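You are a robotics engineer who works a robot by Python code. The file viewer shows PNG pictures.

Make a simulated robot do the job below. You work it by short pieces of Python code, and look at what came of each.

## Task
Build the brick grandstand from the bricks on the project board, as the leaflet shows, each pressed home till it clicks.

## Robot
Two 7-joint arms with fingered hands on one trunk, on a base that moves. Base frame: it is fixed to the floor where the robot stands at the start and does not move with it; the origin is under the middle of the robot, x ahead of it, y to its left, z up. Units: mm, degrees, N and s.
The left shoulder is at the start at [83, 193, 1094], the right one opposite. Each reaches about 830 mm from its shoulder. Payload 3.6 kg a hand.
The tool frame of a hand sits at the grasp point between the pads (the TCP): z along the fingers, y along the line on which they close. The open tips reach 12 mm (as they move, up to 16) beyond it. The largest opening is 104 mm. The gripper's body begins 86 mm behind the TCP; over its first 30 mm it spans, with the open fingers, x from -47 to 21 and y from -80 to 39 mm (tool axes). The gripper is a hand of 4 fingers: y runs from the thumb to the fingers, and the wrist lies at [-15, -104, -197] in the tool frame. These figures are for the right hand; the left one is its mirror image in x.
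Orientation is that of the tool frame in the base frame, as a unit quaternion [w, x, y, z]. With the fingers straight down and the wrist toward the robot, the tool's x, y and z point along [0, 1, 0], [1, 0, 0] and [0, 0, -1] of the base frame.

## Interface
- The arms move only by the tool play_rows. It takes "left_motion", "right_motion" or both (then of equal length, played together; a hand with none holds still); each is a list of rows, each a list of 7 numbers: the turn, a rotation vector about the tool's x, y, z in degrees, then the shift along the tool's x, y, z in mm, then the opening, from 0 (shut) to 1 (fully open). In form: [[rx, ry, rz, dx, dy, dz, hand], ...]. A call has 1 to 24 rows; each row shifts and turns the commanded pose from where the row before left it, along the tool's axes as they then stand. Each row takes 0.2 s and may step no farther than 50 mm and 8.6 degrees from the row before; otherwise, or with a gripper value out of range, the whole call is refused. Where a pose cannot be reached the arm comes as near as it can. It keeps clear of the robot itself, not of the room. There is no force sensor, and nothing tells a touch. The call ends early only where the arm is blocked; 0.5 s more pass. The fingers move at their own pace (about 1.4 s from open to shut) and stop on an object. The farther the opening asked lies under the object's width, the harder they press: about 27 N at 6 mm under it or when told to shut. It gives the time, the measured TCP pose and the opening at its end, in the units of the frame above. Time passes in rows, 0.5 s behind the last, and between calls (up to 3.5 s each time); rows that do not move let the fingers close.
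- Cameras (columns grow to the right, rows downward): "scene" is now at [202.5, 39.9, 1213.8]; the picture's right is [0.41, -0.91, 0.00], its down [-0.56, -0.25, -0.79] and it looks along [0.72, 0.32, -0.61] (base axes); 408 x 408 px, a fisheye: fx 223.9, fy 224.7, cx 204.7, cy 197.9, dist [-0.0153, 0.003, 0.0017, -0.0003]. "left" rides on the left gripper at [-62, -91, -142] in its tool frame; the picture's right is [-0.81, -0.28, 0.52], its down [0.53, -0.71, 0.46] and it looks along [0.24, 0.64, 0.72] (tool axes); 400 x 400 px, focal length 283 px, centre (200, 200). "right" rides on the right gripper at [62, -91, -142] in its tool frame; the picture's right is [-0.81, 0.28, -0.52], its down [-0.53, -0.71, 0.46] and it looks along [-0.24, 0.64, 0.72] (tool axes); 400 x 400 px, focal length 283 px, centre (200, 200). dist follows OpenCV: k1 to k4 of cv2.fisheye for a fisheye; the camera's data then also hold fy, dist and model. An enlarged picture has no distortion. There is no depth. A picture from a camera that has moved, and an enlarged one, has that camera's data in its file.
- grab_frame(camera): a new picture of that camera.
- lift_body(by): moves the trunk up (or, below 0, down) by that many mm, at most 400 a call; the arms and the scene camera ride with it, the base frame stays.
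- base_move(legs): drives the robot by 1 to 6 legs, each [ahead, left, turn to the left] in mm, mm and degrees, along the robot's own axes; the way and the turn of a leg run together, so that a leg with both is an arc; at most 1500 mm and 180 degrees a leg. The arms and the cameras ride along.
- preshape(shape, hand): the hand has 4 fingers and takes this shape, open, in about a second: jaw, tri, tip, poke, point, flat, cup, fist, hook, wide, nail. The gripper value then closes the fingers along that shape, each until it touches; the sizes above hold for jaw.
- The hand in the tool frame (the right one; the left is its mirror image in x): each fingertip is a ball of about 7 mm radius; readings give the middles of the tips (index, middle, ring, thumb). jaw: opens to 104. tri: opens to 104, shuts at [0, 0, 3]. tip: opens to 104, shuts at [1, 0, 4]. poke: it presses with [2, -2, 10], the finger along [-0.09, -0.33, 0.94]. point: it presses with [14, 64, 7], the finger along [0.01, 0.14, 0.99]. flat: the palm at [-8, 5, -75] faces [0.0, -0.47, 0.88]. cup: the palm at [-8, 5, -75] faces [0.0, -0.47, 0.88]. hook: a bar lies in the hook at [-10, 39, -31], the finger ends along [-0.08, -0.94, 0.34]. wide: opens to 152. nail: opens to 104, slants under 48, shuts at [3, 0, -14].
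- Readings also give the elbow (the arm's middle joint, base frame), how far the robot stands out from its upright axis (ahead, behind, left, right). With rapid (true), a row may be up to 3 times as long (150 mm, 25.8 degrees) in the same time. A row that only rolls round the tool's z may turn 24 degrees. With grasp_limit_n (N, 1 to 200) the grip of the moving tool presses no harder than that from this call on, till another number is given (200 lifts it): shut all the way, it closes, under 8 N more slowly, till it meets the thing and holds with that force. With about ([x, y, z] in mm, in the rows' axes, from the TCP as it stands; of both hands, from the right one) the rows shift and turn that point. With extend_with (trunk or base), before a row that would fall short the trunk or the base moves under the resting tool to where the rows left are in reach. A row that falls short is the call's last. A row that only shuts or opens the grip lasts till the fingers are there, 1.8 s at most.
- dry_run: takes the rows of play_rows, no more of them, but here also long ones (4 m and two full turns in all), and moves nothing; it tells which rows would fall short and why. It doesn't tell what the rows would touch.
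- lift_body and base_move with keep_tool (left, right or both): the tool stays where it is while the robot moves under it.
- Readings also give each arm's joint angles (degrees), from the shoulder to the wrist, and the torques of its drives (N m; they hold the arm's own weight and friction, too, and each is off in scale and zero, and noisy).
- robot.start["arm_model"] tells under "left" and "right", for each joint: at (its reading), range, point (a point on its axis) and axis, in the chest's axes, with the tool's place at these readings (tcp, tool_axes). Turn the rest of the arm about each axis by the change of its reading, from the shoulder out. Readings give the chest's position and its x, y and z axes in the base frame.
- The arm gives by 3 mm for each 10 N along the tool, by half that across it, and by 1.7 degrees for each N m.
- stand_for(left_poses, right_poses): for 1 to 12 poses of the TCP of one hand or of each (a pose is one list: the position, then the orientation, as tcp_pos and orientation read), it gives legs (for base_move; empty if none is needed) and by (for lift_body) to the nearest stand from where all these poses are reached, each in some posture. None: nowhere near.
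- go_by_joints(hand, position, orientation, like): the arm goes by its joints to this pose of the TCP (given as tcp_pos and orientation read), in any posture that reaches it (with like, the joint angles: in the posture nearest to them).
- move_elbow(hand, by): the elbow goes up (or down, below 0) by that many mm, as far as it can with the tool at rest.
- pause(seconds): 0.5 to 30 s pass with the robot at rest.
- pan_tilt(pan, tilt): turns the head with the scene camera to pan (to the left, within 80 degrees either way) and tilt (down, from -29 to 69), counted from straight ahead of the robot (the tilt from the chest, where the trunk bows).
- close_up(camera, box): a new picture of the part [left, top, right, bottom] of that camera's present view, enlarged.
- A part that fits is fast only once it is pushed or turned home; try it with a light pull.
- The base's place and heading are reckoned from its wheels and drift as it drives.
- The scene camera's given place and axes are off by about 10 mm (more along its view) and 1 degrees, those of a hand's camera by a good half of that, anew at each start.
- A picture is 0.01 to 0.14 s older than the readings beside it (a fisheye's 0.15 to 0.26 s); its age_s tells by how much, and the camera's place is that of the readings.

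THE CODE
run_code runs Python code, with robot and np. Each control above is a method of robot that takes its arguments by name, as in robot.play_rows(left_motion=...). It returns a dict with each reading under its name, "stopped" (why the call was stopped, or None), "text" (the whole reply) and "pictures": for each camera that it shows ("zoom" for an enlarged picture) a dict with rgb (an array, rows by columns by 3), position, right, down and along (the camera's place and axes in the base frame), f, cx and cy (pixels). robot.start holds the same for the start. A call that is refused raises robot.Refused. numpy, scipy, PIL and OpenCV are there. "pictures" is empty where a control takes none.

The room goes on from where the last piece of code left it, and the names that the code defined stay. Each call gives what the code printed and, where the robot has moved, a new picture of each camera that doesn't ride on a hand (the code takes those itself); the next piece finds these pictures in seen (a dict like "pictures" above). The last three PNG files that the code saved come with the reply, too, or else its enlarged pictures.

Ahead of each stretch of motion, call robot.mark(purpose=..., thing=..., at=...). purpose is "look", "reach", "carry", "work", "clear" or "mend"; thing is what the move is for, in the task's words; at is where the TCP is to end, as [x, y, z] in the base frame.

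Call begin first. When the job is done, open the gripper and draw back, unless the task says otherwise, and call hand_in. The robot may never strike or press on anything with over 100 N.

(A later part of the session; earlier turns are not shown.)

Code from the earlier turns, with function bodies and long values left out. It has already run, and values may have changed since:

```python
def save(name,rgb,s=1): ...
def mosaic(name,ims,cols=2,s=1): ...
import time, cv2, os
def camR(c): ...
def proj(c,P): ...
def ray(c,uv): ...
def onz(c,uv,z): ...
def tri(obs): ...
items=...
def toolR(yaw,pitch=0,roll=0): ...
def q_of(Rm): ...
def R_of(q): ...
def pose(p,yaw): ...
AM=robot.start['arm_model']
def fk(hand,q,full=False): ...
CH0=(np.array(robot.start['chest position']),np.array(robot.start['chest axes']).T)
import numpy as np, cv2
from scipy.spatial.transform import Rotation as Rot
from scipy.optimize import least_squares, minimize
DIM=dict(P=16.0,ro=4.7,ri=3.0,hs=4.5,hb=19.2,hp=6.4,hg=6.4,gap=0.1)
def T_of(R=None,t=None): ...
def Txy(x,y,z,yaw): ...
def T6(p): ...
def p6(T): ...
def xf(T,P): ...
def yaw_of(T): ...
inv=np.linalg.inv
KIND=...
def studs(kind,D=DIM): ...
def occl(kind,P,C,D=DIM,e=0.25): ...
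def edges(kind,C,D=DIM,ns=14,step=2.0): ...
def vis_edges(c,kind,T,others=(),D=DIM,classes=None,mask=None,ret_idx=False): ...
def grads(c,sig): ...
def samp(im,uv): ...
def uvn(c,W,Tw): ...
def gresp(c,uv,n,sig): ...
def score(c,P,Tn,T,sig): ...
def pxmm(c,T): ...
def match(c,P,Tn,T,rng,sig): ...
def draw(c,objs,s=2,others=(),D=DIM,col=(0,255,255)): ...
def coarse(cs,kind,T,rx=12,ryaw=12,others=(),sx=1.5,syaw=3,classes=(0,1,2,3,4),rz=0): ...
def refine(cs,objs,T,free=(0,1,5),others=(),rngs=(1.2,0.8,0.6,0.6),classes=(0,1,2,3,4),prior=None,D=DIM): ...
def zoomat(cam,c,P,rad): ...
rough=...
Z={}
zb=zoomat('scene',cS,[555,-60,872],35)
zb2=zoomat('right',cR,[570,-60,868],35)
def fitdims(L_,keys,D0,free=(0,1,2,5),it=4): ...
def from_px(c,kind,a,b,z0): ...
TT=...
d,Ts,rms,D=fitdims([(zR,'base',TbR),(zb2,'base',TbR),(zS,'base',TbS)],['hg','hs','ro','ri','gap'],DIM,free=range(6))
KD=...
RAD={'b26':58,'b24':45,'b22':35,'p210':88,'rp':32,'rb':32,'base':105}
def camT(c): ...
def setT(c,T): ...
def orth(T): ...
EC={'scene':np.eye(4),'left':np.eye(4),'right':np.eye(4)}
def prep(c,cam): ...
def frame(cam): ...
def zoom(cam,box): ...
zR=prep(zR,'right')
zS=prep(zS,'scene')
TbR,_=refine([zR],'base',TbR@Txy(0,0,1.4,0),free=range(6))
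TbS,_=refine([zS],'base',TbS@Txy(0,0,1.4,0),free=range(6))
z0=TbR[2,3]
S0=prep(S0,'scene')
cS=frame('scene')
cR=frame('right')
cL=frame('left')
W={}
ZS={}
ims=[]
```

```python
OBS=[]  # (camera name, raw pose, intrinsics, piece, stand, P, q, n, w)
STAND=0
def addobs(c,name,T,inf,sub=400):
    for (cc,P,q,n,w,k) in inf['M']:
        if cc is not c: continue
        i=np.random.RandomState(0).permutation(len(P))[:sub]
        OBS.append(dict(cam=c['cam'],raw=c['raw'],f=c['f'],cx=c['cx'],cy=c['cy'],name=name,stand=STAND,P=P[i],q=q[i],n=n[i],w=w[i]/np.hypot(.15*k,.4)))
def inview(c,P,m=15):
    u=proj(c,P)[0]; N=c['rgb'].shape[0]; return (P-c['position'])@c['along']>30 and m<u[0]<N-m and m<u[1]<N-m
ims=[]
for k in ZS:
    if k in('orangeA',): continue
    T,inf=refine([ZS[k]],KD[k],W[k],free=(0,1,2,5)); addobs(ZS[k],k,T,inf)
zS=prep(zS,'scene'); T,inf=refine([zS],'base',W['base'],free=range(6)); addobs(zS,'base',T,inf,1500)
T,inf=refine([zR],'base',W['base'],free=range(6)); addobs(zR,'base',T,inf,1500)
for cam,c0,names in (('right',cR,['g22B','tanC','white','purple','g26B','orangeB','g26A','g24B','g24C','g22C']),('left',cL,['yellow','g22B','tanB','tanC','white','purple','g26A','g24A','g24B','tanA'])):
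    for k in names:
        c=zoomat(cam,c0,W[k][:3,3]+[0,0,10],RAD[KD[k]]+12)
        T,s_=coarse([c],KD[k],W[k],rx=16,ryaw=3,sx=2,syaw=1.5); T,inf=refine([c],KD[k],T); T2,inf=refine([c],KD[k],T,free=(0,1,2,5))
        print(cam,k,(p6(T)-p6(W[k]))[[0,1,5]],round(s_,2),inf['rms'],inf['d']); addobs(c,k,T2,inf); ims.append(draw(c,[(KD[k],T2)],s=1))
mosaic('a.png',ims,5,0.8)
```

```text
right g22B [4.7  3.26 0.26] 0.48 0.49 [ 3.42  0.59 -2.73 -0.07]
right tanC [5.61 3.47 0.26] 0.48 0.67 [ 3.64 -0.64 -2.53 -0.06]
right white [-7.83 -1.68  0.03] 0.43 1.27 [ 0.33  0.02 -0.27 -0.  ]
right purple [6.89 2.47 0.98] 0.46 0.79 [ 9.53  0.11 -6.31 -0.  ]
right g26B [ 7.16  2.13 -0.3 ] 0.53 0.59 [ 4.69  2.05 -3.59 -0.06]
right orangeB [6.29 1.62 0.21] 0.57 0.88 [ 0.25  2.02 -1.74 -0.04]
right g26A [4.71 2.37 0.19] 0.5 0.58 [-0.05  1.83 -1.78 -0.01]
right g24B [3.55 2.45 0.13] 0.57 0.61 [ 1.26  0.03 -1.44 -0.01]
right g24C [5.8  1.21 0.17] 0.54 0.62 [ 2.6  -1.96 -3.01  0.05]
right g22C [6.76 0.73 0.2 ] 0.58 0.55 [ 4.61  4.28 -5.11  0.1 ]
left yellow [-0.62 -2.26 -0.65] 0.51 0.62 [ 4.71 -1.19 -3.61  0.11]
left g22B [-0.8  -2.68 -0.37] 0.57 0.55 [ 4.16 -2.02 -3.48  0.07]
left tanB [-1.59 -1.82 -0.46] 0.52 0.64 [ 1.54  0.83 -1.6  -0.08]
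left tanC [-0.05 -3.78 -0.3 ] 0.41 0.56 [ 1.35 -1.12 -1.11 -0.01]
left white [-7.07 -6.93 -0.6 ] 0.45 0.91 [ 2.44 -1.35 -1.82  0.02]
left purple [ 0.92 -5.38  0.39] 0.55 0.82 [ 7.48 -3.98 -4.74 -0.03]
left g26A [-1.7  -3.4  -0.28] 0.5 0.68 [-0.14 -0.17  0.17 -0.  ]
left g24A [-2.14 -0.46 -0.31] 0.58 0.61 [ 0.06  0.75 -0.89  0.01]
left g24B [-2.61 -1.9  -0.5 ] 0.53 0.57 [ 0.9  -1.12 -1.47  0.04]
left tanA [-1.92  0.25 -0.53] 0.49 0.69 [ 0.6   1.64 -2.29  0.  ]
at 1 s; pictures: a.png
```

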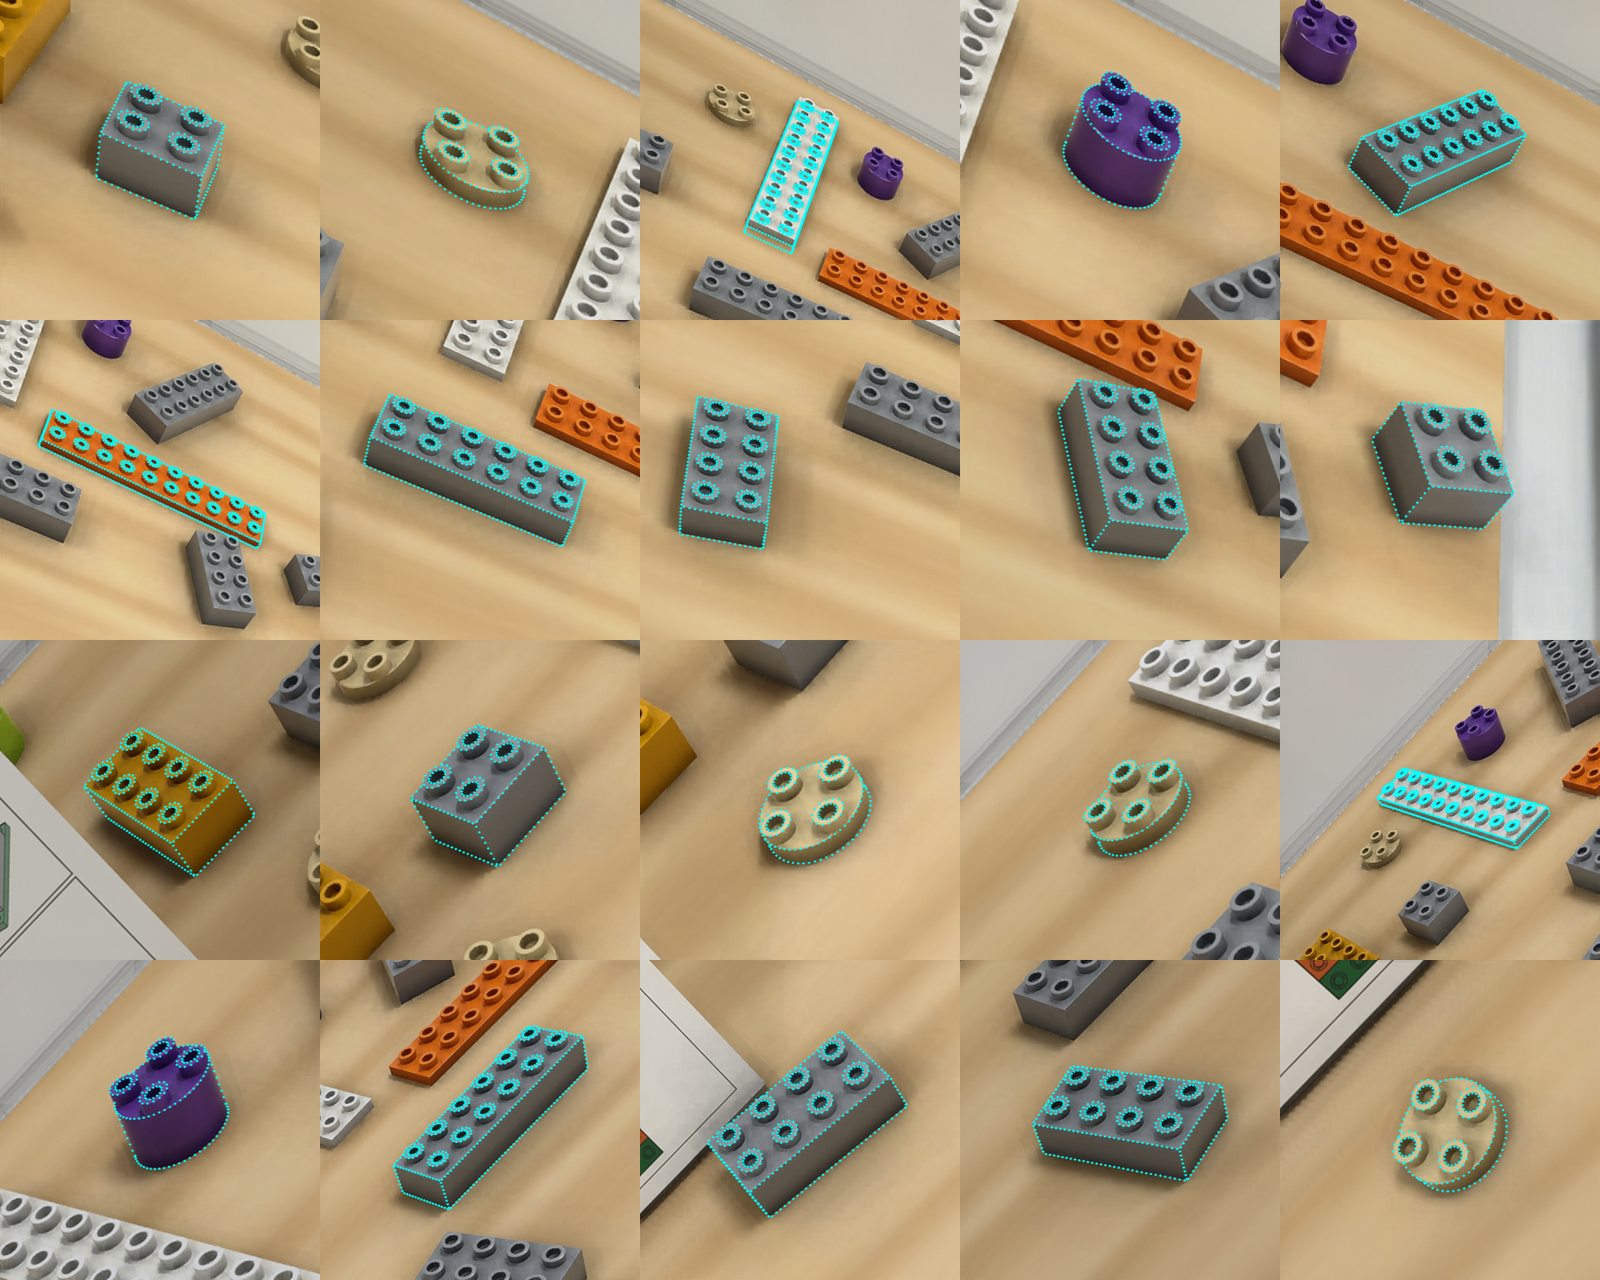

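```python
OBS=[o for o in OBS if o['name']!='white']
SOFF={0:np.eye(4)}   # stand -> correction of the odometry (true = SOFF @ given)
def bundle(obs,fix=()):
    global z0
    names=sorted({o['name'] for o in obs}-set(fix)); cams=sorted({o['cam'] for o in obs}); sts=sorted({o['stand'] for o in obs})[1:]
    def un(x):
        E=dict(EC); i=0
        for cm in cams: E[cm]=T6(x[i:i+6]); i+=6
        z=x[i]; i+=1; Wn=dict(W)
        for n in names: Wn[n]=Txy(x[i],x[i+1],z,x[i+2]); i+=3
        So=dict(SOFF)
        for s in sts: So[s]=Txy(x[i],x[i+1],0,x[i+2]); i+=3
        return E,z,Wn,So
    x0=np.concatenate([p6(EC[c]) for c in cams]+[[z0]]+[[W[n][0,3],W[n][1,3],yaw_of(W[n])] for n in names]+[[SOFF[s][0,3],SOFF[s][1,3],yaw_of(SOFF[s])] for s in sts])
    def res(x,split=False):
        E,z,Wn,So=un(x); r=[]
        for o in obs:
            X=xf(inv(So[o['stand']]@o['raw']@E[o['cam']])@Wn[o['name']],o['P']); uv=X[:,:2]/X[:,2:]*o['f']+[o['cx'],o['cy']]
            r.append(((uv-o['q'])*o['n']).sum(1)*o['w']*0.25)
        if split: return r
        for j,cm in enumerate(cams): r.append(x[6*j:6*j+6]/(np.array([6,6,10,.7,.7,.7]) if cm=='scene' else np.array([3.5,3.5,5,.4,.4,.4])))
        return np.concatenate(r)
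    s=least_squares(res,x0,loss='soft_l1',f_scale=1.0,x_scale='jac'); E,z,Wn,So=un(s.x)
    sd=np.sqrt(np.diag(np.linalg.pinv(s.jac.T@s.jac)))
    for j,cm in enumerate(cams): print(cm,p6(E[cm]),sd[6*j:6*j+6])
    print('z0',z,sd[6*len(cams)],'rms',[round(float(np.sqrt(np.mean(r**2))*4),1) for r in res(s.x,True)])
    EC.update(E); W.update(Wn); SOFF.update(So); z0=z
bundle(OBS)
for k in ('white','orangeA'): W[k][2,3]=z0
cS=frame('scene'); cL=frame('left'); cR=frame('right')
c1=zoomat('scene',cS,W['white'][:3,3],70); c2=zoomat('left',cL,W['white'][:3,3],90)
T,s_=coarse([c1,c2],'p210',W['white'],rx=20,ryaw=2,sx=1,syaw=1); W['white'],inf=refine([c1,c2],'p210',T); print(s_,inf['rms'])
c3=prep(ZS['orangeA'],'scene'); T,s_=coarse([c3],'p210',W['orangeA'],rx=10,ryaw=2,sx=1,syaw=1); W['orangeA'],inf=refine([c3],'p210',T)
BA=18.6
def uvb(P):
    a=np.radians(BA); P=np.atleast_2d(P); return np.c_[P[:,0]*np.cos(a)+P[:,1]*np.sin(a),-P[:,0]*np.sin(a)+P[:,1]*np.cos(a),P[:,2]]
for k,T in W.items(): print(k,p6(T)[[0,1,5]],'uv',uvb(T[:3,3])[0,:2],round(yaw_of(T)-BA,1))
zl=zoom('scene',[0,0,150,150]); zl2=zoom('left',[0,0,400,400])
mosaic('a.png',[draw(c1,[('p210',W['white'])],1),draw(c2,[('p210',W['white'])],1),zl['rgb'],zl2['rgb']],2,2)
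```

```text
left [ 2.96  0.61 -1.33 -0.26 -0.47 -0.11] [1.28 2.24 1.38 0.04 0.07 0.04]
right [-1.27  7.96 -4.12 -0.07  0.11  0.29] [2.59 1.26 0.53 0.05 0.06 0.04]
scene [ 3.43 -1.69  5.16 -0.66 -0.3   0.67] [2.13 1.54 1.22 0.03 0.04 0.04]
z0 861.171300267078 1.7094107430771457 rms [0.9, 1.0, 0.5, 0.6, 0.6, 0.7, 0.8, 0.7, 0.7, 1.1, 0.7, 0.9, 1.2, 0.7, 0.9, 1.1, 0.7, 0.8, 1.1, 0.7, 0.5, 0.7, 1.0, 0.7, 0.9, 0.6, 0.6, 0.7, 0.8, 0.7, 0.7, 0.6, 0.6, 1.0, 0.6, 0.7, 0.6, 0.7]
0.5920878568558106 0.94
orangeA [398.77 648.86 -72.37] uv [584.9  487.77] -91.0
red24 [494.35 518.33 -72.89] uv [633.85 333.58] -91.5
redR [379.72 534.43 -21.52] uv [530.35 385.4 ] -40.1
g22A [392.05 430.98  12.95] uv [509.04 283.42] -5.6
tanA [561.09 404.47 -40.86] uv [660.8  204.38] -59.5
g24A [619.02 285.96 -80.9 ] uv [677.9   73.58] -99.5
g24B [642.64 139.33  29.97] uv [653.52 -72.92] 11.4
black22 [509.89  81.29  18.8 ] uv [509.19 -85.59] 0.2
tanB [717.59 240.36 -32.07] uv [756.77  -1.07] -50.7
yellow [798.55 283.34  16.51] uv [847.21  13.84] -2.1
lime [908.45 338.38  29.31] uv [968.93  30.94] 10.7
g22B [788.88 212.9   19.71] uv [815.58 -49.84] 1.1
tanC [897.35 212.64  34.57] uv [918.3  -84.68] 16.0
white [885.26 152.08  17.24] uv [ 887.53 -138.23] -1.4
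purple [930.61 106.03  13.37] uv [ 915.82 -196.33] -5.2
g26A [738.64  85.54 -73.5 ] uv [ 727.34 -154.53] -92.1
g26B [920.3   31.98 -16.11] uv [ 882.43 -263.23] -34.7
orangeB [834.37  13.24 -74.81] uv [ 795.01 -253.59] -93.4
g24C [780.45 -57.42  35.05] uv [ 721.37 -303.35] 16.5
g22C [ 834.94 -114.33  -50.81] uv [ 754.87 -374.67] -69.4
base [ 613.29 -114.01    7.  ] uv [ 544.89 -303.67] -11.6
at 1 s; pictures: a.png
```

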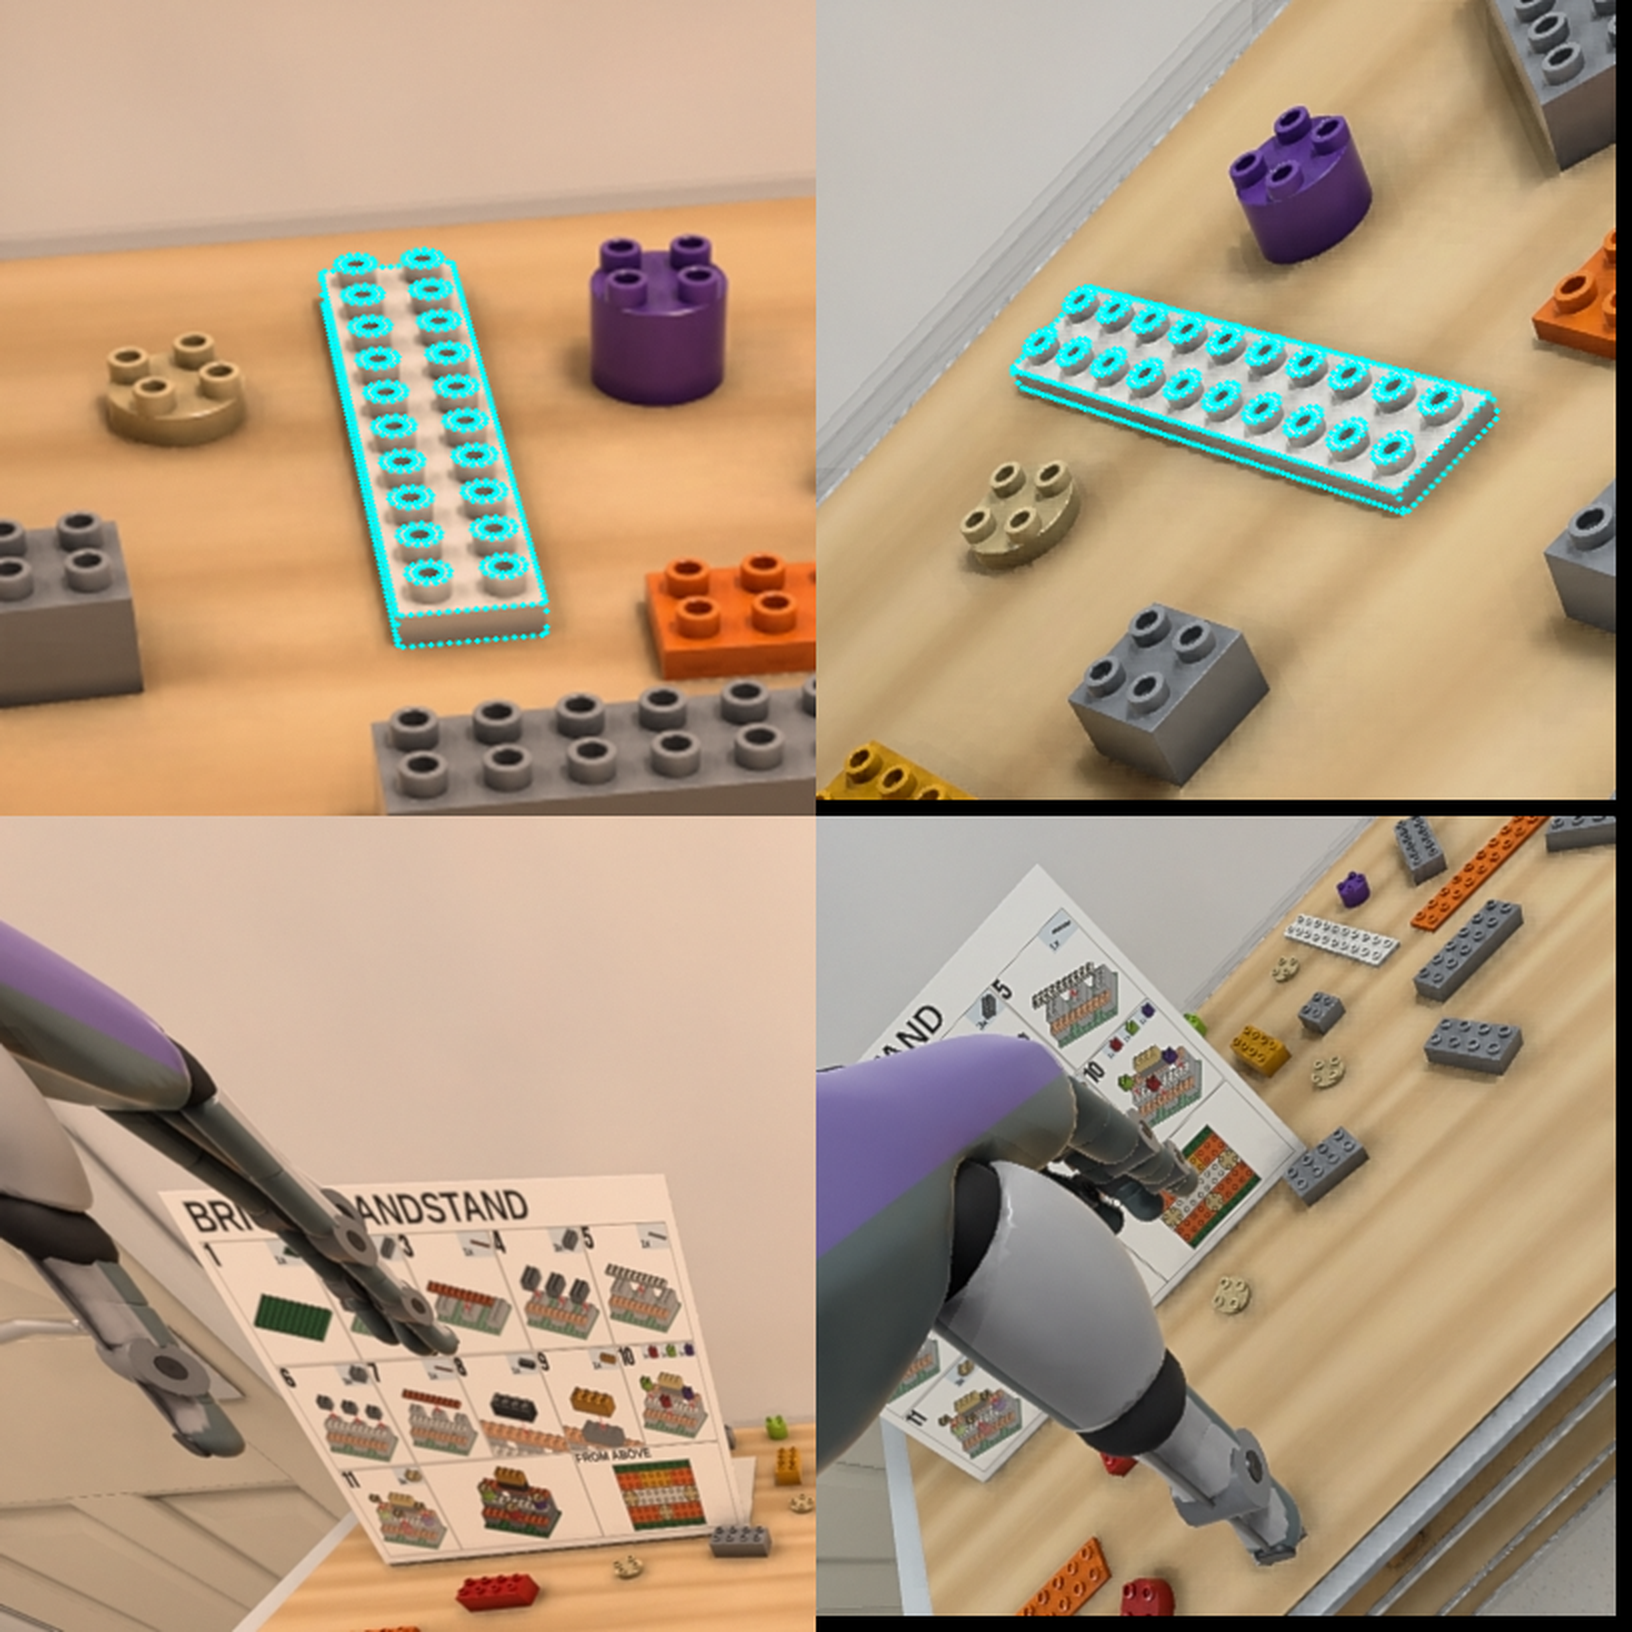

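```python
def px(p,off): return (np.array(p,float)-off)/2
TR,e=tri([(zl,px((665,1174),(0,816))),(zl2,px((1037,864),(816,816)))]); print('top right',uvb(TR),e)
BL,e=tri([(zl,px((386,1562),(0,816))),(zl2,px((983,1481),(816,816)))]); print('bot left',uvb(BL),e)
print('bot right',uvb(onz(zl2,px((1310,1148),(816,816)),BL[2])))
print('foot corner',uvb(onz(zl,px((755,1457),(0,816)),z0+2)),'grey',uvb(onz(zl,px((735,1448),(0,816)),z0)))
print('board back',uvb(onz(c1,[(10,125),(400,98)],z0)))
print('board front',uvb(onz(zS:=prep(zS,'scene'),[(5,265),(400,298)],z0)),'shelf front',uvb(onz(zS,[(5,303),(400,335)],z0-8)))
from numpy.linalg import norm
def ik(hand,Pc,Rc,q0,wq=0.02):
    rg=np.array(AM[hand]['range']); q0=np.clip(q0,rg[:,0]+1,rg[:,1]-1)
    def f(q):
        P,Rt=fk(hand,q); return np.r_[P-Pc,np.degrees(Rot.from_matrix(Rt@Rc.T).as_rotvec())*3,(q-q0)*wq]
    s=least_squares(f,q0,bounds=(rg[:,0],rg[:,1]),max_nfev=40); return s.x,norm(s.fun[:3]),norm(s.fun[3:6])/3
# closed form: arm posture for a given swivel angle
def swivel_scan(hand,Pc,Rc):
    m=AM[hand]; pts=np.array(m['point']); S=pts[1]; T0=np.array(m['tool_axes']).T
    wt=T0.T@(pts[5]-np.array(m['tcp'])); Wr=Pc+Rc@wt
    return norm(Wr-S),Wr
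for h in('left','right'):
    pts=np.array(AM[h]['point']); print(norm(pts[3]-pts[1]),norm(pts[5]-pts[3]),[norm(fk(h,[0,0,0,e,0,0,0],True)[2][5]-pts[1]) for e in (2,20,40,60,90,120,144)])
    print(np.array(AM[h]['tool_axes'])@(pts[5]-np.array(AM[h]['tcp'])))
```

```text
top right [[ 863.69   64.49 1126.99]] [np.float64(0.15654881708616325), np.float64(0.15654881708581503)]
bot left [[721.25 490.35 868.04]] [np.float64(0.05431413113311273), np.float64(0.05431413113306015)]
bot right [[707.29  67.14 868.04]]
foot corner [[902.48  65.36 863.17]] grey [[941.42  97.57 861.17]]
board back [[1009.92  -54.11  861.17]
 [1001.69 -249.26  861.17]]
board front [[ 461.8  -178.62  861.17]
 [ 457.96 -391.13  861.17]] shelf front [[ 441.92 -175.82  853.17]
 [ 439.97 -384.08  853.17]]
313.37378639573546 289.4833673978524 [np.float64(600.9564696136508), np.float64(601.0730048240296), np.float64(583.8839714147464), np.float64(548.9858503293602), np.float64(465.9094624995625), np.float64(351.2313658519532), np.float64(242.0672046375386)]
[  14.99 -104.5  -197.24]
313.3449536852317 289.4586671702887 [np.float64(600.8926912679187), np.float64(600.9827068338027), np.float64(583.7668981963042), np.float64(548.8456290795041), np.float64(465.7428747198767), np.float64(351.0501696900987), np.float64(241.883988372182)]
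[ -15.   -104.43 -197.31]
at 1 s; pictures: none, as the robot has not moved
```

```python
ST=robot.start
def upd(r):
    global ST
    ST=r; return r
def tcpT(hand,r=None):
    r=r or ST; return T_of(R_of(r[hand+'_orientation']),r[hand+'_tcp_pos'])
def row_between(Ta,Tb,g):
    D=inv(Ta)@Tb; return [float(x) for x in np.r_[np.degrees(Rot.from_matrix(D[:3,:3]).as_rotvec()),D[:3,3],g]]
TB=Txy(0,0,0,BA)   # board frame -> base frame
def Tuv(u,v,z,yaw,pitch=0,roll=0): return TB@T_of(toolR(yaw,pitch,roll),[u,v,z])
def virt(T,stand):
    "pose as it would lie relative to the robot if it stood at stand (u,v,heading)"
    cur=Txy(*ST['robot x, y, heading'][:2],0,ST['robot x, y, heading'][2])
    return cur@inv(TB@Txy(stand[0],stand[1],0,stand[2]))@T
def probe(hand,T):
    r=robot.dry_run(**{hand+'_motion':[row_between(tcpT(hand),T,1)]}); return r
t=time.time()
for nm,T in {'brick':Tuv(545,-304,880,78),'plate':Tuv(513,-297,890,-12),'g26B':Tuv(882,-263,876,55),'white':Tuv(887,-138,872,88),'lime':Tuv(969,31,876,10)}.items():
    r=probe('right',virt(T,(215,-100,0))); print(nm,r['text'],'\n')
print(time.time()-t)
```

```text
brick every row is in reach
right fingertips at the last pose, as now bent (base frame): [[331.0, -147.0, 878.0], [347.0, -149.0, 877.0], [364.0, -153.0, 881.0], [312.0, -262.0, 878.0]] 

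plate right hand would fall short: row 1 (row 1: joint 4 at its end (1 is at the shoulder); short by 183.0 mm and 7.0 degrees; the last pose is in reach with the trunk moved by 200.0 mm; with extend_with the robot looks for a place from which the rows are in reach)
right fingertips at the last pose, as now bent (base frame): [[350.0, -204.0, 888.0], [348.0, -221.0, 887.0], [344.0, -237.0, 890.0], [235.0, -185.0, 889.0]] 

g26B every row is in reach
right fingertips at the last pose, as now bent (base frame): [[690.0, -113.0, 874.0], [704.0, -122.0, 873.0], [718.0, -132.0, 877.0], [627.0, -213.0, 874.0]] 

white every row is in reach
right fingertips at the last pose, as now bent (base frame): [[663.0, 19.0, 870.0], [680.0, 19.0, 869.0], [697.0, 19.0, 873.0], [664.0, -98.0, 871.0]] 

lime right hand would fall short: row 1 (row 1: joint 2 at its end (1 is at the shoulder); short by 40.0 mm and 1.0 degrees; no clear posture reaches the last pose from here; it does with the base 100.0 mm ahead and 0.0 to the left; with extend_with the robot looks for a place from which the rows are in reach)
right fingertips at the last pose, as now bent (base frame): [[805.0, 145.0, 875.0], [809.0, 129.0, 874.0], [812.0, 112.0, 877.0], [691.0, 119.0, 876.0]] 

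0.7715110778808594
at 1 s; pictures: scene
```

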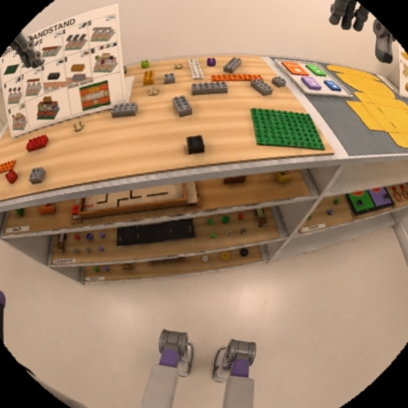

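```python
ARM={h:dict(ax=np.array(AM[h]['axis'])/norm(AM[h]['axis'],axis=1)[:,None],pt=np.array(AM[h]['point']),at=np.array(AM[h]['at']),rg=np.array(AM[h]['range']),tcp=np.array(AM[h]['tcp']),R=Rot.from_matrix(np.array(AM[h]['tool_axes']).T).as_matrix()) for h in AM}
def skew(a): return np.array([[0,-a[2],a[1]],[a[2],0,-a[0]],[-a[1],a[0],0]])
def fkb(h,Q):
    m=ARM[h]; n=len(Q); Rm=np.tile(np.eye(3),(n,1,1)); t=np.zeros((n,3)); A=[];Pp=[]
    for i in range(7):
        K=skew(m['ax'][i]); th=np.radians(Q[:,i]-m['at'][i])[:,None,None]; Ri=np.eye(3)+np.sin(th)*K+(1-np.cos(th))*(K@K)
        A.append(Rm@m['ax'][i]); Pp.append(Rm@m['pt'][i]+t)
        t=(Rm@(m['pt'][i]-Ri@m['pt'][i])[:,:,None])[:,:,0]+t; Rm=Rm@Ri
    return Rm@m['tcp']+t,Rm@m['R'],np.stack(A,1),np.stack(Pp,1)
def ikb(h,Pc,Rc,Q,it=40):
    m=ARM[h]; Q=Q.copy(); lo,hi=m['rg'].T
    for k in range(it):
        P,Rt,A,Pp=fkb(h,Q); e=np.c_[Pc-P,Rot.from_matrix(Rc@Rt.transpose(0,2,1)).as_rotvec()*200]
        J=np.concatenate([np.cross(A,P[:,None]-Pp),A*200],2).transpose(0,2,1)
        d=(J.transpose(0,2,1)@np.linalg.solve(J@J.transpose(0,2,1)+np.eye(6)*(400 if k<it-12 else 20),e[:,:,None]))[:,:,0]
        d*=np.minimum(1,0.4/(np.abs(d).max(1)+1e-9))[:,None]; Q=np.clip(Q+np.degrees(d),lo,hi)
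    return Q,norm(e,axis=1),Pp
def seeds(h,n=24):
    rs=np.random.RandomState(1); s=1 if h=='left' else 1
    return np.c_[rs.uniform(10,130,n),rs.uniform(0,100,n),rs.uniform(-60,60,n),rs.uniform(40,120,n),rs.uniform(0,130,n),rs.uniform(-90,0,n),rs.uniform(-60,100,n)]
CHS=T_of(CH0[1],CH0[0]-[-4.6,-0.9,0])
def best_ik(h,T,CH,n=24):
    Tc=inv(CH)@T; Q,e,Pp=ikb(h,Tc[:3,3],Tc[:3,:3],seeds(h,n)); rg=ARM[h]['rg']
    mg=np.minimum(Q-rg[:,0],rg[:,1]-Q).min(1); el=xf(CH,Pp[:,3]); ok=(e<2)&(el[:,2]>950)
    if not ok.any(): return -e.min(),None,None
    j=np.where(ok)[0][mg[ok].argmax()]; return mg[j],Q[j],el[j]
tests={'right':{'brk':Tuv(532,-366,880,78),'brkL':Tuv(558,-241,880,78),'plt':Tuv(513,-297,890,-12),'top':Tuv(577,-310,960,-12),'g26A':Tuv(727,-154,876,-2),'g26B':Tuv(882,-263,876,55),'oB':Tuv(795,-254,870,-3),'white':Tuv(887,-138,872,88),'g24C':Tuv(721,-303,876,106),'g24B':Tuv(653,-73,876,101),'g24A':Tuv(678,65,876,-9),'yel':Tuv(847,14,876,-2),'lime':Tuv(969,31,876,10),'purp':Tuv(916,-196,876,-5),'tanC':Tuv(918,-85,870,16)},
'left':{'brk':Tuv(560,-240,920,-102),'plt':Tuv(577,-290,940,-12),'oA':Tuv(585,488,870,-1),'red':Tuv(530,385,876,-40),'g22A':Tuv(509,283,876,-95),'tanA':Tuv(661,204,870,-60)}}
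for st in [(100,-150,0),(150,-150,0),(150,-50,0),(150,50,0),(200,50,0),(200,100,0),(220,100,15),(200,50,20),(220,50,30),(200,0,-20),(200,-100,-20),(220,-250,20)]:
    CH=TB@Txy(st[0],st[1],0,st[2])@CHS
    print(st,' | '.join(' '.join(f'{k}:{best_ik(h,T,CH)[0]:.0f}' for k,T in tests[h].items()) for h in tests))
```

```text
(100, -150, 0) brk:27 brkL:27 plt:-16 top:5 g26A:26 g26B:-47 oB:40 white:-105 g24C:20 g24B:36 g24A:2 yel:-103 lime:-153 purp:-37 tanC:-67 | brk:42 plt:20 oA:58 red:43 g22A:26 tanA:39
(150, -150, 0) brk:16 brkL:16 plt:-67 top:1 g26A:20 g26B:24 oB:33 white:-63 g24C:25 g24B:42 g24A:5 yel:-111 lime:-127 purp:25 tanC:-21 | brk:37 plt:16 oA:55 red:38 g22A:30 tanA:45
(150, -50, 0) brk:28 brkL:19 plt:-78 top:2 g26A:24 g26B:-6 oB:40 white:-58 g24C:18 g24B:42 g24A:14 yel:22 lime:-72 purp:40 tanC:25 | brk:26 plt:7 oA:46 red:33 g22A:32 tanA:40
(150, 50, 0) brk:36 brkL:30 plt:-14 top:11 g26A:32 g26B:-37 oB:48 white:-64 g24C:13 g24B:35 g24A:10 yel:38 lime:-45 purp:43 tanC:37 | brk:9 plt:-123 oA:26 red:15 g22A:19 tanA:33
(200, 50, 0) brk:34 brkL:20 plt:-55 top:2 g26A:21 g26B:34 oB:42 white:-18 g24C:19 g24B:36 g24A:5 yel:30 lime:21 purp:49 tanC:53 | brk:10 plt:-126 oA:18 red:8 g22A:9 tanA:22
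(200, 100, 0) brk:33 brkL:28 plt:-10 top:10 g26A:22 g26B:-6 oB:46 white:-29 g24C:13 g24B:35 g24A:3 yel:32 lime:31 purp:51 tanC:56 | brk:0 plt:-214 oA:10 red:0 g22A:4 tanA:20
(220, 100, 15) brk:19 brkL:20 plt:-8 top:7 g26A:10 g26B:43 oB:34 white:21 g24C:29 g24B:24 g24A:3 yel:27 lime:48 purp:49 tanC:54 | brk:-168 plt:-320 oA:12 red:3 g22A:10 tanA:28
(200, 50, 20) brk:13 brkL:17 plt:-43 top:1 g26A:9 g26B:46 oB:31 white:24 g24C:28 g24B:23 g24A:0 yel:25 lime:48 purp:47 tanC:52 | brk:-140 plt:-282 oA:26 red:16 g22A:22 tanA:38
(220, 50, 30) brk:7 brkL:16 plt:-22 top:2 g26A:2 g26B:46 oB:25 white:35 g24C:27 g24B:15 g24A:-13 yel:26 lime:44 purp:46 tanC:45 | brk:-214 plt:-322 oA:29 red:19 g22A:25 tanA:43
(200, 0, -20) brk:33 brkL:26 plt:-40 top:8 g26A:29 g26B:-34 oB:45 white:-77 g24C:10 g24B:40 g24A:10 yel:5 lime:-184 purp:16 tanC:-11 | brk:32 plt:9 oA:16 red:19 g22A:12 tanA:15
(200, -100, -20) brk:23 brkL:21 plt:-53 top:4 g26A:27 g26B:-19 oB:37 white:-77 g24C:31 g24B:26 g24A:-88 yel:-201 lime:-287 purp:-23 tanC:-60 | brk:16 plt:3 oA:28 red:27 g22A:13 tanA:29
(220, -250, 20) brk:-64 brkL:-52 plt:-128 top:-96 g26A:0 g26B:55 oB:13 white:46 g24C:35 g24B:34 g24A:9 yel:23 lime:-39 purp:26 tanC:41 | brk:30 plt:18 oA:26 red:31 g22A:15 tanA:30
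at 1 s; pictures: none, as the robot has not moved
```

```python
def show(r,keys=()):
    print('t',r['time'],'stopped',r['stopped'],'| base',r['robot x, y, heading'],'chest',r['chest position'],'bow',round(np.degrees(np.arcsin(r['chest axes'][2][0]*1.0)) if False else np.degrees(np.arctan2(-r['chest axes'][0][2],r['chest axes'][2][2])),1),'head',r['head pan, tilt'])
    for h in('left','right'):
        T=tcpT(h,r); print(' ',h,r[h+'_tcp_pos'],'uv',uvb(T[:3,3])[0],'w',r[h+'_grip_width'],r[h+'_shape'],'q',r[h+'_joint angles'],'elb',uvb(r[h+'_elbow'])[0])
    last=r['text'].split('\n'); i=[j for j,l in enumerate(last) if l.startswith('head pan')]
    if i and last[i[0]+1:]: print('  >>',last[i[0]+1:])
robot.mark(purpose='reach',thing='grey 2x6 brick',at=[738,85,876])
r=upd(robot.lift_body(by=80)); show(r); print(r['stands out'],r['trunk travel left (down, up)'])
```

```text
t 2.7 stopped None | base [-4.5, -0.9, -0.1] chest [51.1, 0.6, 1182.7] bow 27.7 head [9.3, 56.7]
  left [404.4, 326.9, 1178.4] uv [ 487.55  180.84 1178.4 ] w 103.6 jaw q [42.8, 107.2, 17.1, 122.0, 101.0, -77.0, 36.5] elb [ 221.11  441.01 1281.4 ]
  right [434.0, -102.3, 1227.4] uv [ 378.7  -235.39 1227.4 ] w 103.6 jaw q [134.7, 36.7, -57.0, 115.6, 83.8, -115.2, 72.9] elb [ 189.35 -442.82 1267.7 ]
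[510.0, 260.0, 563.0, 433.0] [-405.0, 131.0]
at 3 s; pictures: scene
```

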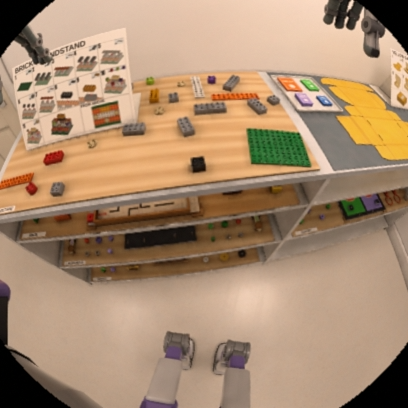

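```python
def chestT(r=None):
    r=r or ST; return orth(T_of(np.array(r['chest axes']).T,r['chest position']))
def baseT(r=None):
    r=r or ST; x,y,a=r['robot x, y, heading']; return Txy(x,y,0,a)
CHS80=inv(baseT())@chestT()
cS=frame('scene')
za=zoomat('scene',cS,xf(TB,[830,365,1065]),55); zb_=zoomat('scene',cS,xf(TB,[830,280,1065]),55); zc=zoomat('scene',cS,xf(TB,[941,97,880]),50)
mosaic('a.png',[za['rgb'],zb_['rgb'],zc['rgb']],3,1.4)
def survey(cam,names,c0=None,rx=4,others=(),add=True,show_=False,pad=8,sub=400):
    c0=c0 or frame(cam); out={}; ims=[]
    for k in names:
        if not inview(c0,W[k][:3,3],25): continue
        c=zoomat(cam,c0,W[k][:3,3]+[0,0,8],RAD[KD[k]]+pad)
        T,s_=coarse([c],KD[k],W[k],rx=rx,ryaw=1,sx=1 if rx<7 else 1.5,syaw=1,others=others); T,inf=refine([c],KD[k],T,others=others)
        d=(p6(T)-p6(W[k]))[[0,1,5]]
        T2,inf2=refine([c],KD[k],T,free=(0,1,2,5) if k!='base' else range(6),others=others)
        print(cam,k,d,'score',round(s_,2),'rms',inf['rms'],inf2['rms'],'dz',inf2['d'][2])
        if add and s_>0.3: addobs(c,k,T2,inf2,1500 if k=='base' else sub)
        out[k]=T; ims.append(draw(c,[(KD[k],T2)],s=1,others=others))
    return out,ims
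_=survey('scene',['base','g26A','g24B','black22','g24A','g22A','red24','g26B','g24C'],cS)
_=survey('right',['base','g26A','g24B','black22','g26B','g24C'])
_=survey('left',['g26A','g24B','g24A','g22B'])
for st in [(150,-150,0),(200,-150,0),(200,0,15),(220,50,15),(220,100,15),(230,50,20),(230,0,20),(220,50,30),(230,0,30),(230,-50,30)]:
    CH=TB@Txy(st[0],st[1],0,st[2])@CHS80
    print(st,' | '.join(' '.join(f'{k}:{best_ik(h,T,CH)[0]:.0f}' for k,T in tests[h].items()) for h in tests))
```

```text
scene base [-0.12  0.66  0.04] score 0.63 rms 1.05 1.01 dz 0.67
scene g26A [-1.35  0.48  0.09] score 0.63 rms 0.8 0.73 dz -1.64
scene g24B [-1.1   0.24  0.09] score 0.56 rms 0.72 0.66 dz -1.81
scene black22 [-0.55  0.3   0.12] score 0.6 rms 0.88 0.67 dz -4.43
scene g24A [-1.22 -0.43  0.09] score 0.58 rms 0.61 0.57 dz -1.1
scene g22A [-0.35 -1.06  0.13] score 0.62 rms 0.65 0.5 dz -2.57
scene red24 [-1.09 -1.72  0.05] score 0.6 rms 0.74 0.73 dz -1.46
scene g26B [-1.8   0.86  0.07] score 0.55 rms 0.85 0.79 dz -2.18
scene g24C [-1.18  0.98  0.02] score 0.58 rms 0.8 0.74 dz -1.65
right base [ 0.57  1.15 -0.12] score 0.56 rms 0.89 0.59 dz 2.17
right g26A [ 1.68  1.45 -0.13] score 0.66 rms 0.73 0.59 dz 1.99
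right g26B [ 2.83  1.13 -0.08] score 0.59 rms 0.62 0.58 dz 1.54
right g24C [ 1.61  0.94 -0.06] score 0.62 rms 0.67 0.66 dz 0.93
left g26A [-0.29  1.06  0.08] score 0.67 rms 0.59 0.59 dz -0.03
left g24B [-0.41  0.99  0.06] score 0.66 rms 0.58 0.58 dz -0.34
left g24A [-0.6   0.9  -0.01] score 0.64 rms 0.68 0.66 dz 1.05
left g22B [-0.3   1.09  0.08] score 0.63 rms 0.64 0.59 dz -2.14
(150, -150, 0) brk:22 brkL:22 plt:-38 top:2 g26A:29 g26B:-18 oB:45 white:-80 g24C:26 g24B:41 g24A:4 yel:-65 lime:-126 purp:-9 tanC:-42 | brk:41 plt:19 oA:60 red:49 g22A:36 tanA:54
(200, -150, 0) brk:12 brkL:11 plt:-95 top:-41 g26A:21 g26B:47 oB:38 white:-39 g24C:30 g24B:45 g24A:6 yel:4 lime:-112 purp:33 tanC:15 | brk:30 plt:15 oA:54 red:38 g22A:41 tanA:48
(200, 0, 15) brk:27 brkL:14 plt:-87 top:-41 g26A:16 g26B:53 oB:35 white:31 g24C:36 g24B:31 g24A:2 yel:34 lime:40 purp:54 tanC:64 | brk:1 plt:-181 oA:39 red:27 g22A:30 tanA:43
(220, 50, 15) brk:25 brkL:18 plt:-42 top:-13 g26A:13 g26B:50 oB:34 white:33 g24C:35 g24B:27 g24A:2 yel:34 lime:54 purp:57 tanC:63 | brk:-81 plt:-265 oA:26 red:16 g22A:20 tanA:36
(220, 100, 15) brk:28 brkL:27 plt:2 top:6 g26A:16 g26B:39 oB:40 white:28 g24C:35 g24B:30 g24A:7 yel:38 lime:61 purp:62 tanC:64 | brk:-175 plt:-345 oA:19 red:10 g22A:17 tanA:35
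(230, 50, 20) brk:21 brkL:17 plt:-37 top:-16 g26A:9 g26B:50 oB:30 white:38 g24C:39 g24B:23 g24A:0 yel:32 lime:57 purp:55 tanC:55 | brk:-127 plt:-300 oA:28 red:18 g22A:22 tanA:38
(230, 0, 20) brk:20 brkL:9 plt:-92 top:-64 g26A:7 g26B:57 oB:26 white:40 g24C:40 g24B:21 g24A:-0 yel:29 lime:55 purp:52 tanC:55 | brk:-35 plt:-221 oA:36 red:25 g22A:27 tanA:40
(220, 50, 30) brk:24 brkL:20 plt:-13 top:0 g26A:7 g26B:51 oB:30 white:41 g24C:39 g24B:21 g24A:3 yel:32 lime:56 purp:52 tanC:52 | brk:-216 plt:-344 oA:36 red:26 g22A:32 tanA:45
(230, 0, 30) brk:21 brkL:10 plt:-66 top:-51 g26A:3 g26B:56 oB:23 white:46 g24C:36 g24B:16 g24A:0 yel:29 lime:52 purp:46 tanC:48 | brk:-132 plt:-288 oA:43 red:32 g22A:32 tanA:49
(230, -50, 30) brk:21 brkL:2 plt:-107 top:-103 g26A:2 g26B:59 oB:19 white:48 g24C:35 g24B:16 g24A:-0 yel:25 lime:51 purp:45 tanC:49 | brk:-49 plt:-212 oA:53 red:41 g22A:29 tanA:53
at 3 s; pictures: a.png
```

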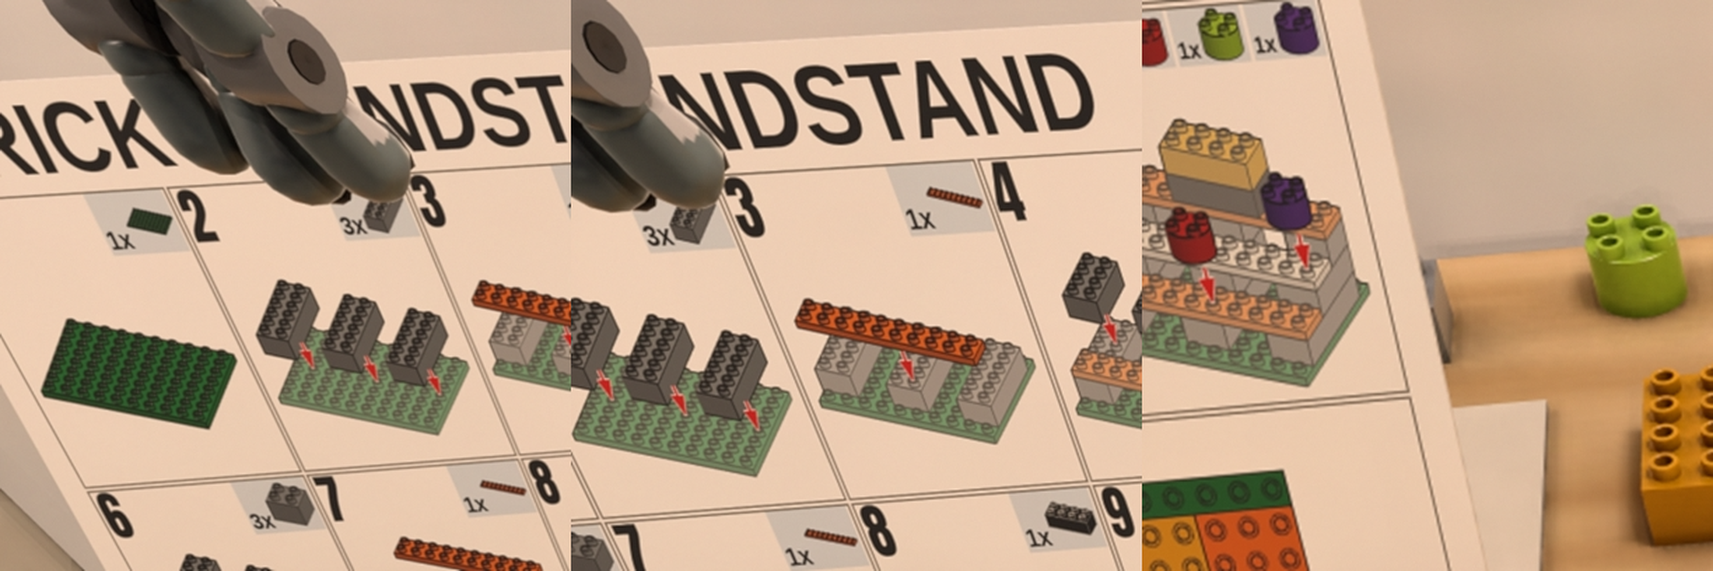

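```python
for uv in [(178,333),(238,342),(250,345)]: print([onz(cS,uv,z)[0] for z in (0,450)])
bundle(OBS)
def legs_to(u,v,hd,turn_first=True):
    cur=SOFF[STAND]@baseT(); D=inv(cur)@TB@Txy(u,v,0,hd); a=yaw_of(D)
    if abs(a)<0.5: return [[float(D[0,3]),float(D[1,3]),0.0]]
    if turn_first:
        d=inv(Txy(0,0,0,a))@D; return [[0,0,float(a)],[float(d[0,3]),float(d[1,3]),0]]
    return [[float(D[0,3]),float(D[1,3]),0],[0,0,float(a)]]
lg=legs_to(210,100,20); print(lg)
robot.mark(purpose='reach',thing='grey 2x6 brick',at=[738,85,876])
r=upd(robot.base_move(legs=lg)); show(r)
r=upd(robot.pan_tilt(pan=-68,tilt=40)); show(r)
```

```text
[array([103.06, 157.34,   0.  ]), array([128.96, 104.87, 450.  ])]
[array([  99.95, -167.76,    0.  ]), array([ 126.96, -104.37,  450.  ])]
[array([  87.84, -235.23,    0.  ]), array([ 119.17, -147.8 ,  450.  ])]
left [ 5.61 -1.73 -0.57 -0.   -0.05 -0.25] [1.25 2.61 1.57 0.02 0.03 0.02]
right [ 2.59  5.7  -7.02 -0.55  0.39  0.07] [3.04 1.15 0.42 0.03 0.03 0.02]
scene [ 5.86 -2.41  3.49 -0.67  0.06  0.72] [2.48 1.6  1.42 0.02 0.02 0.02]
z0 864.0356100524518 1.881076550926949 rms [1.7, 1.5, 1.3, 0.7, 1.0, 0.8, 1.1, 0.8, 1.3, 1.3, 1.1, 2.0, 2.3, 0.9, 1.1, 1.3, 0.9, 1.4, 1.1, 1.4, 1.2, 1.5, 2.0, 2.6, 1.1, 0.9, 0.9, 1.4, 1.0, 1.3, 1.2, 0.9, 0.8, 1.4, 1.4, 0.9, 1.0, 1.0, 1.2, 1.9, 1.4, 1.1, 1.8, 1.3, 1.6, 1.8, 2.1, 1.3, 3.8, 3.3, 2.1, 0.8, 0.9, 1.3, 1.6]
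[[0, 0, 38.70000000000001], [235.6157984605307, 20.040942220185087, 0]]
t 10.6 stopped stopped in leg 2: the robot was blocked (the scanner: something stands in the base's way); the commanded pose is now the measured one | base [157.4, 147.6, 38.2] chest [197.8, 181.6, 1182.9] bow 27.7 head [9.3, 56.7]
  left [270.9, 657.4, 1180.0] uv [ 466.43  536.66 1180.  ] w 103.6 jaw q [43.0, 107.2, 17.2, 122.0, 101.0, -77.1, 36.5] elb [  97.92  576.27 1278.3 ]
  right [561.4, 338.2, 1228.2] uv [ 639.95  141.47 1228.2 ] w 104.0 jaw q [134.8, 36.8, -57.0, 115.6, 83.8, -115.3, 72.8] elb [ 619.22 -139.91 1265.3 ]
  >> ["stopped in leg 2: the robot was blocked (the scanner: something stands in the base's way); the commanded pose is now the measured one"]
t 12.5 stopped None | base [157.4, 147.6, 38.2] chest [197.8, 181.6, 1182.9] bow 27.7 head [-68.0, 39.9]
  left [270.9, 657.4, 1180.0] uv [ 466.43  536.66 1180.  ] w 103.6 jaw q [43.0, 107.2, 17.2, 122.0, 101.0, -77.1, 36.5] elb [  97.92  576.27 1278.3 ]
  right [561.4, 338.2, 1228.2] uv [ 639.95  141.47 1228.2 ] w 104.0 jaw q [134.8, 36.8, -57.0, 115.6, 83.8, -115.3, 72.8] elb [ 619.22 -139.91 1265.3 ]
at 13 s; pictures: scene
```

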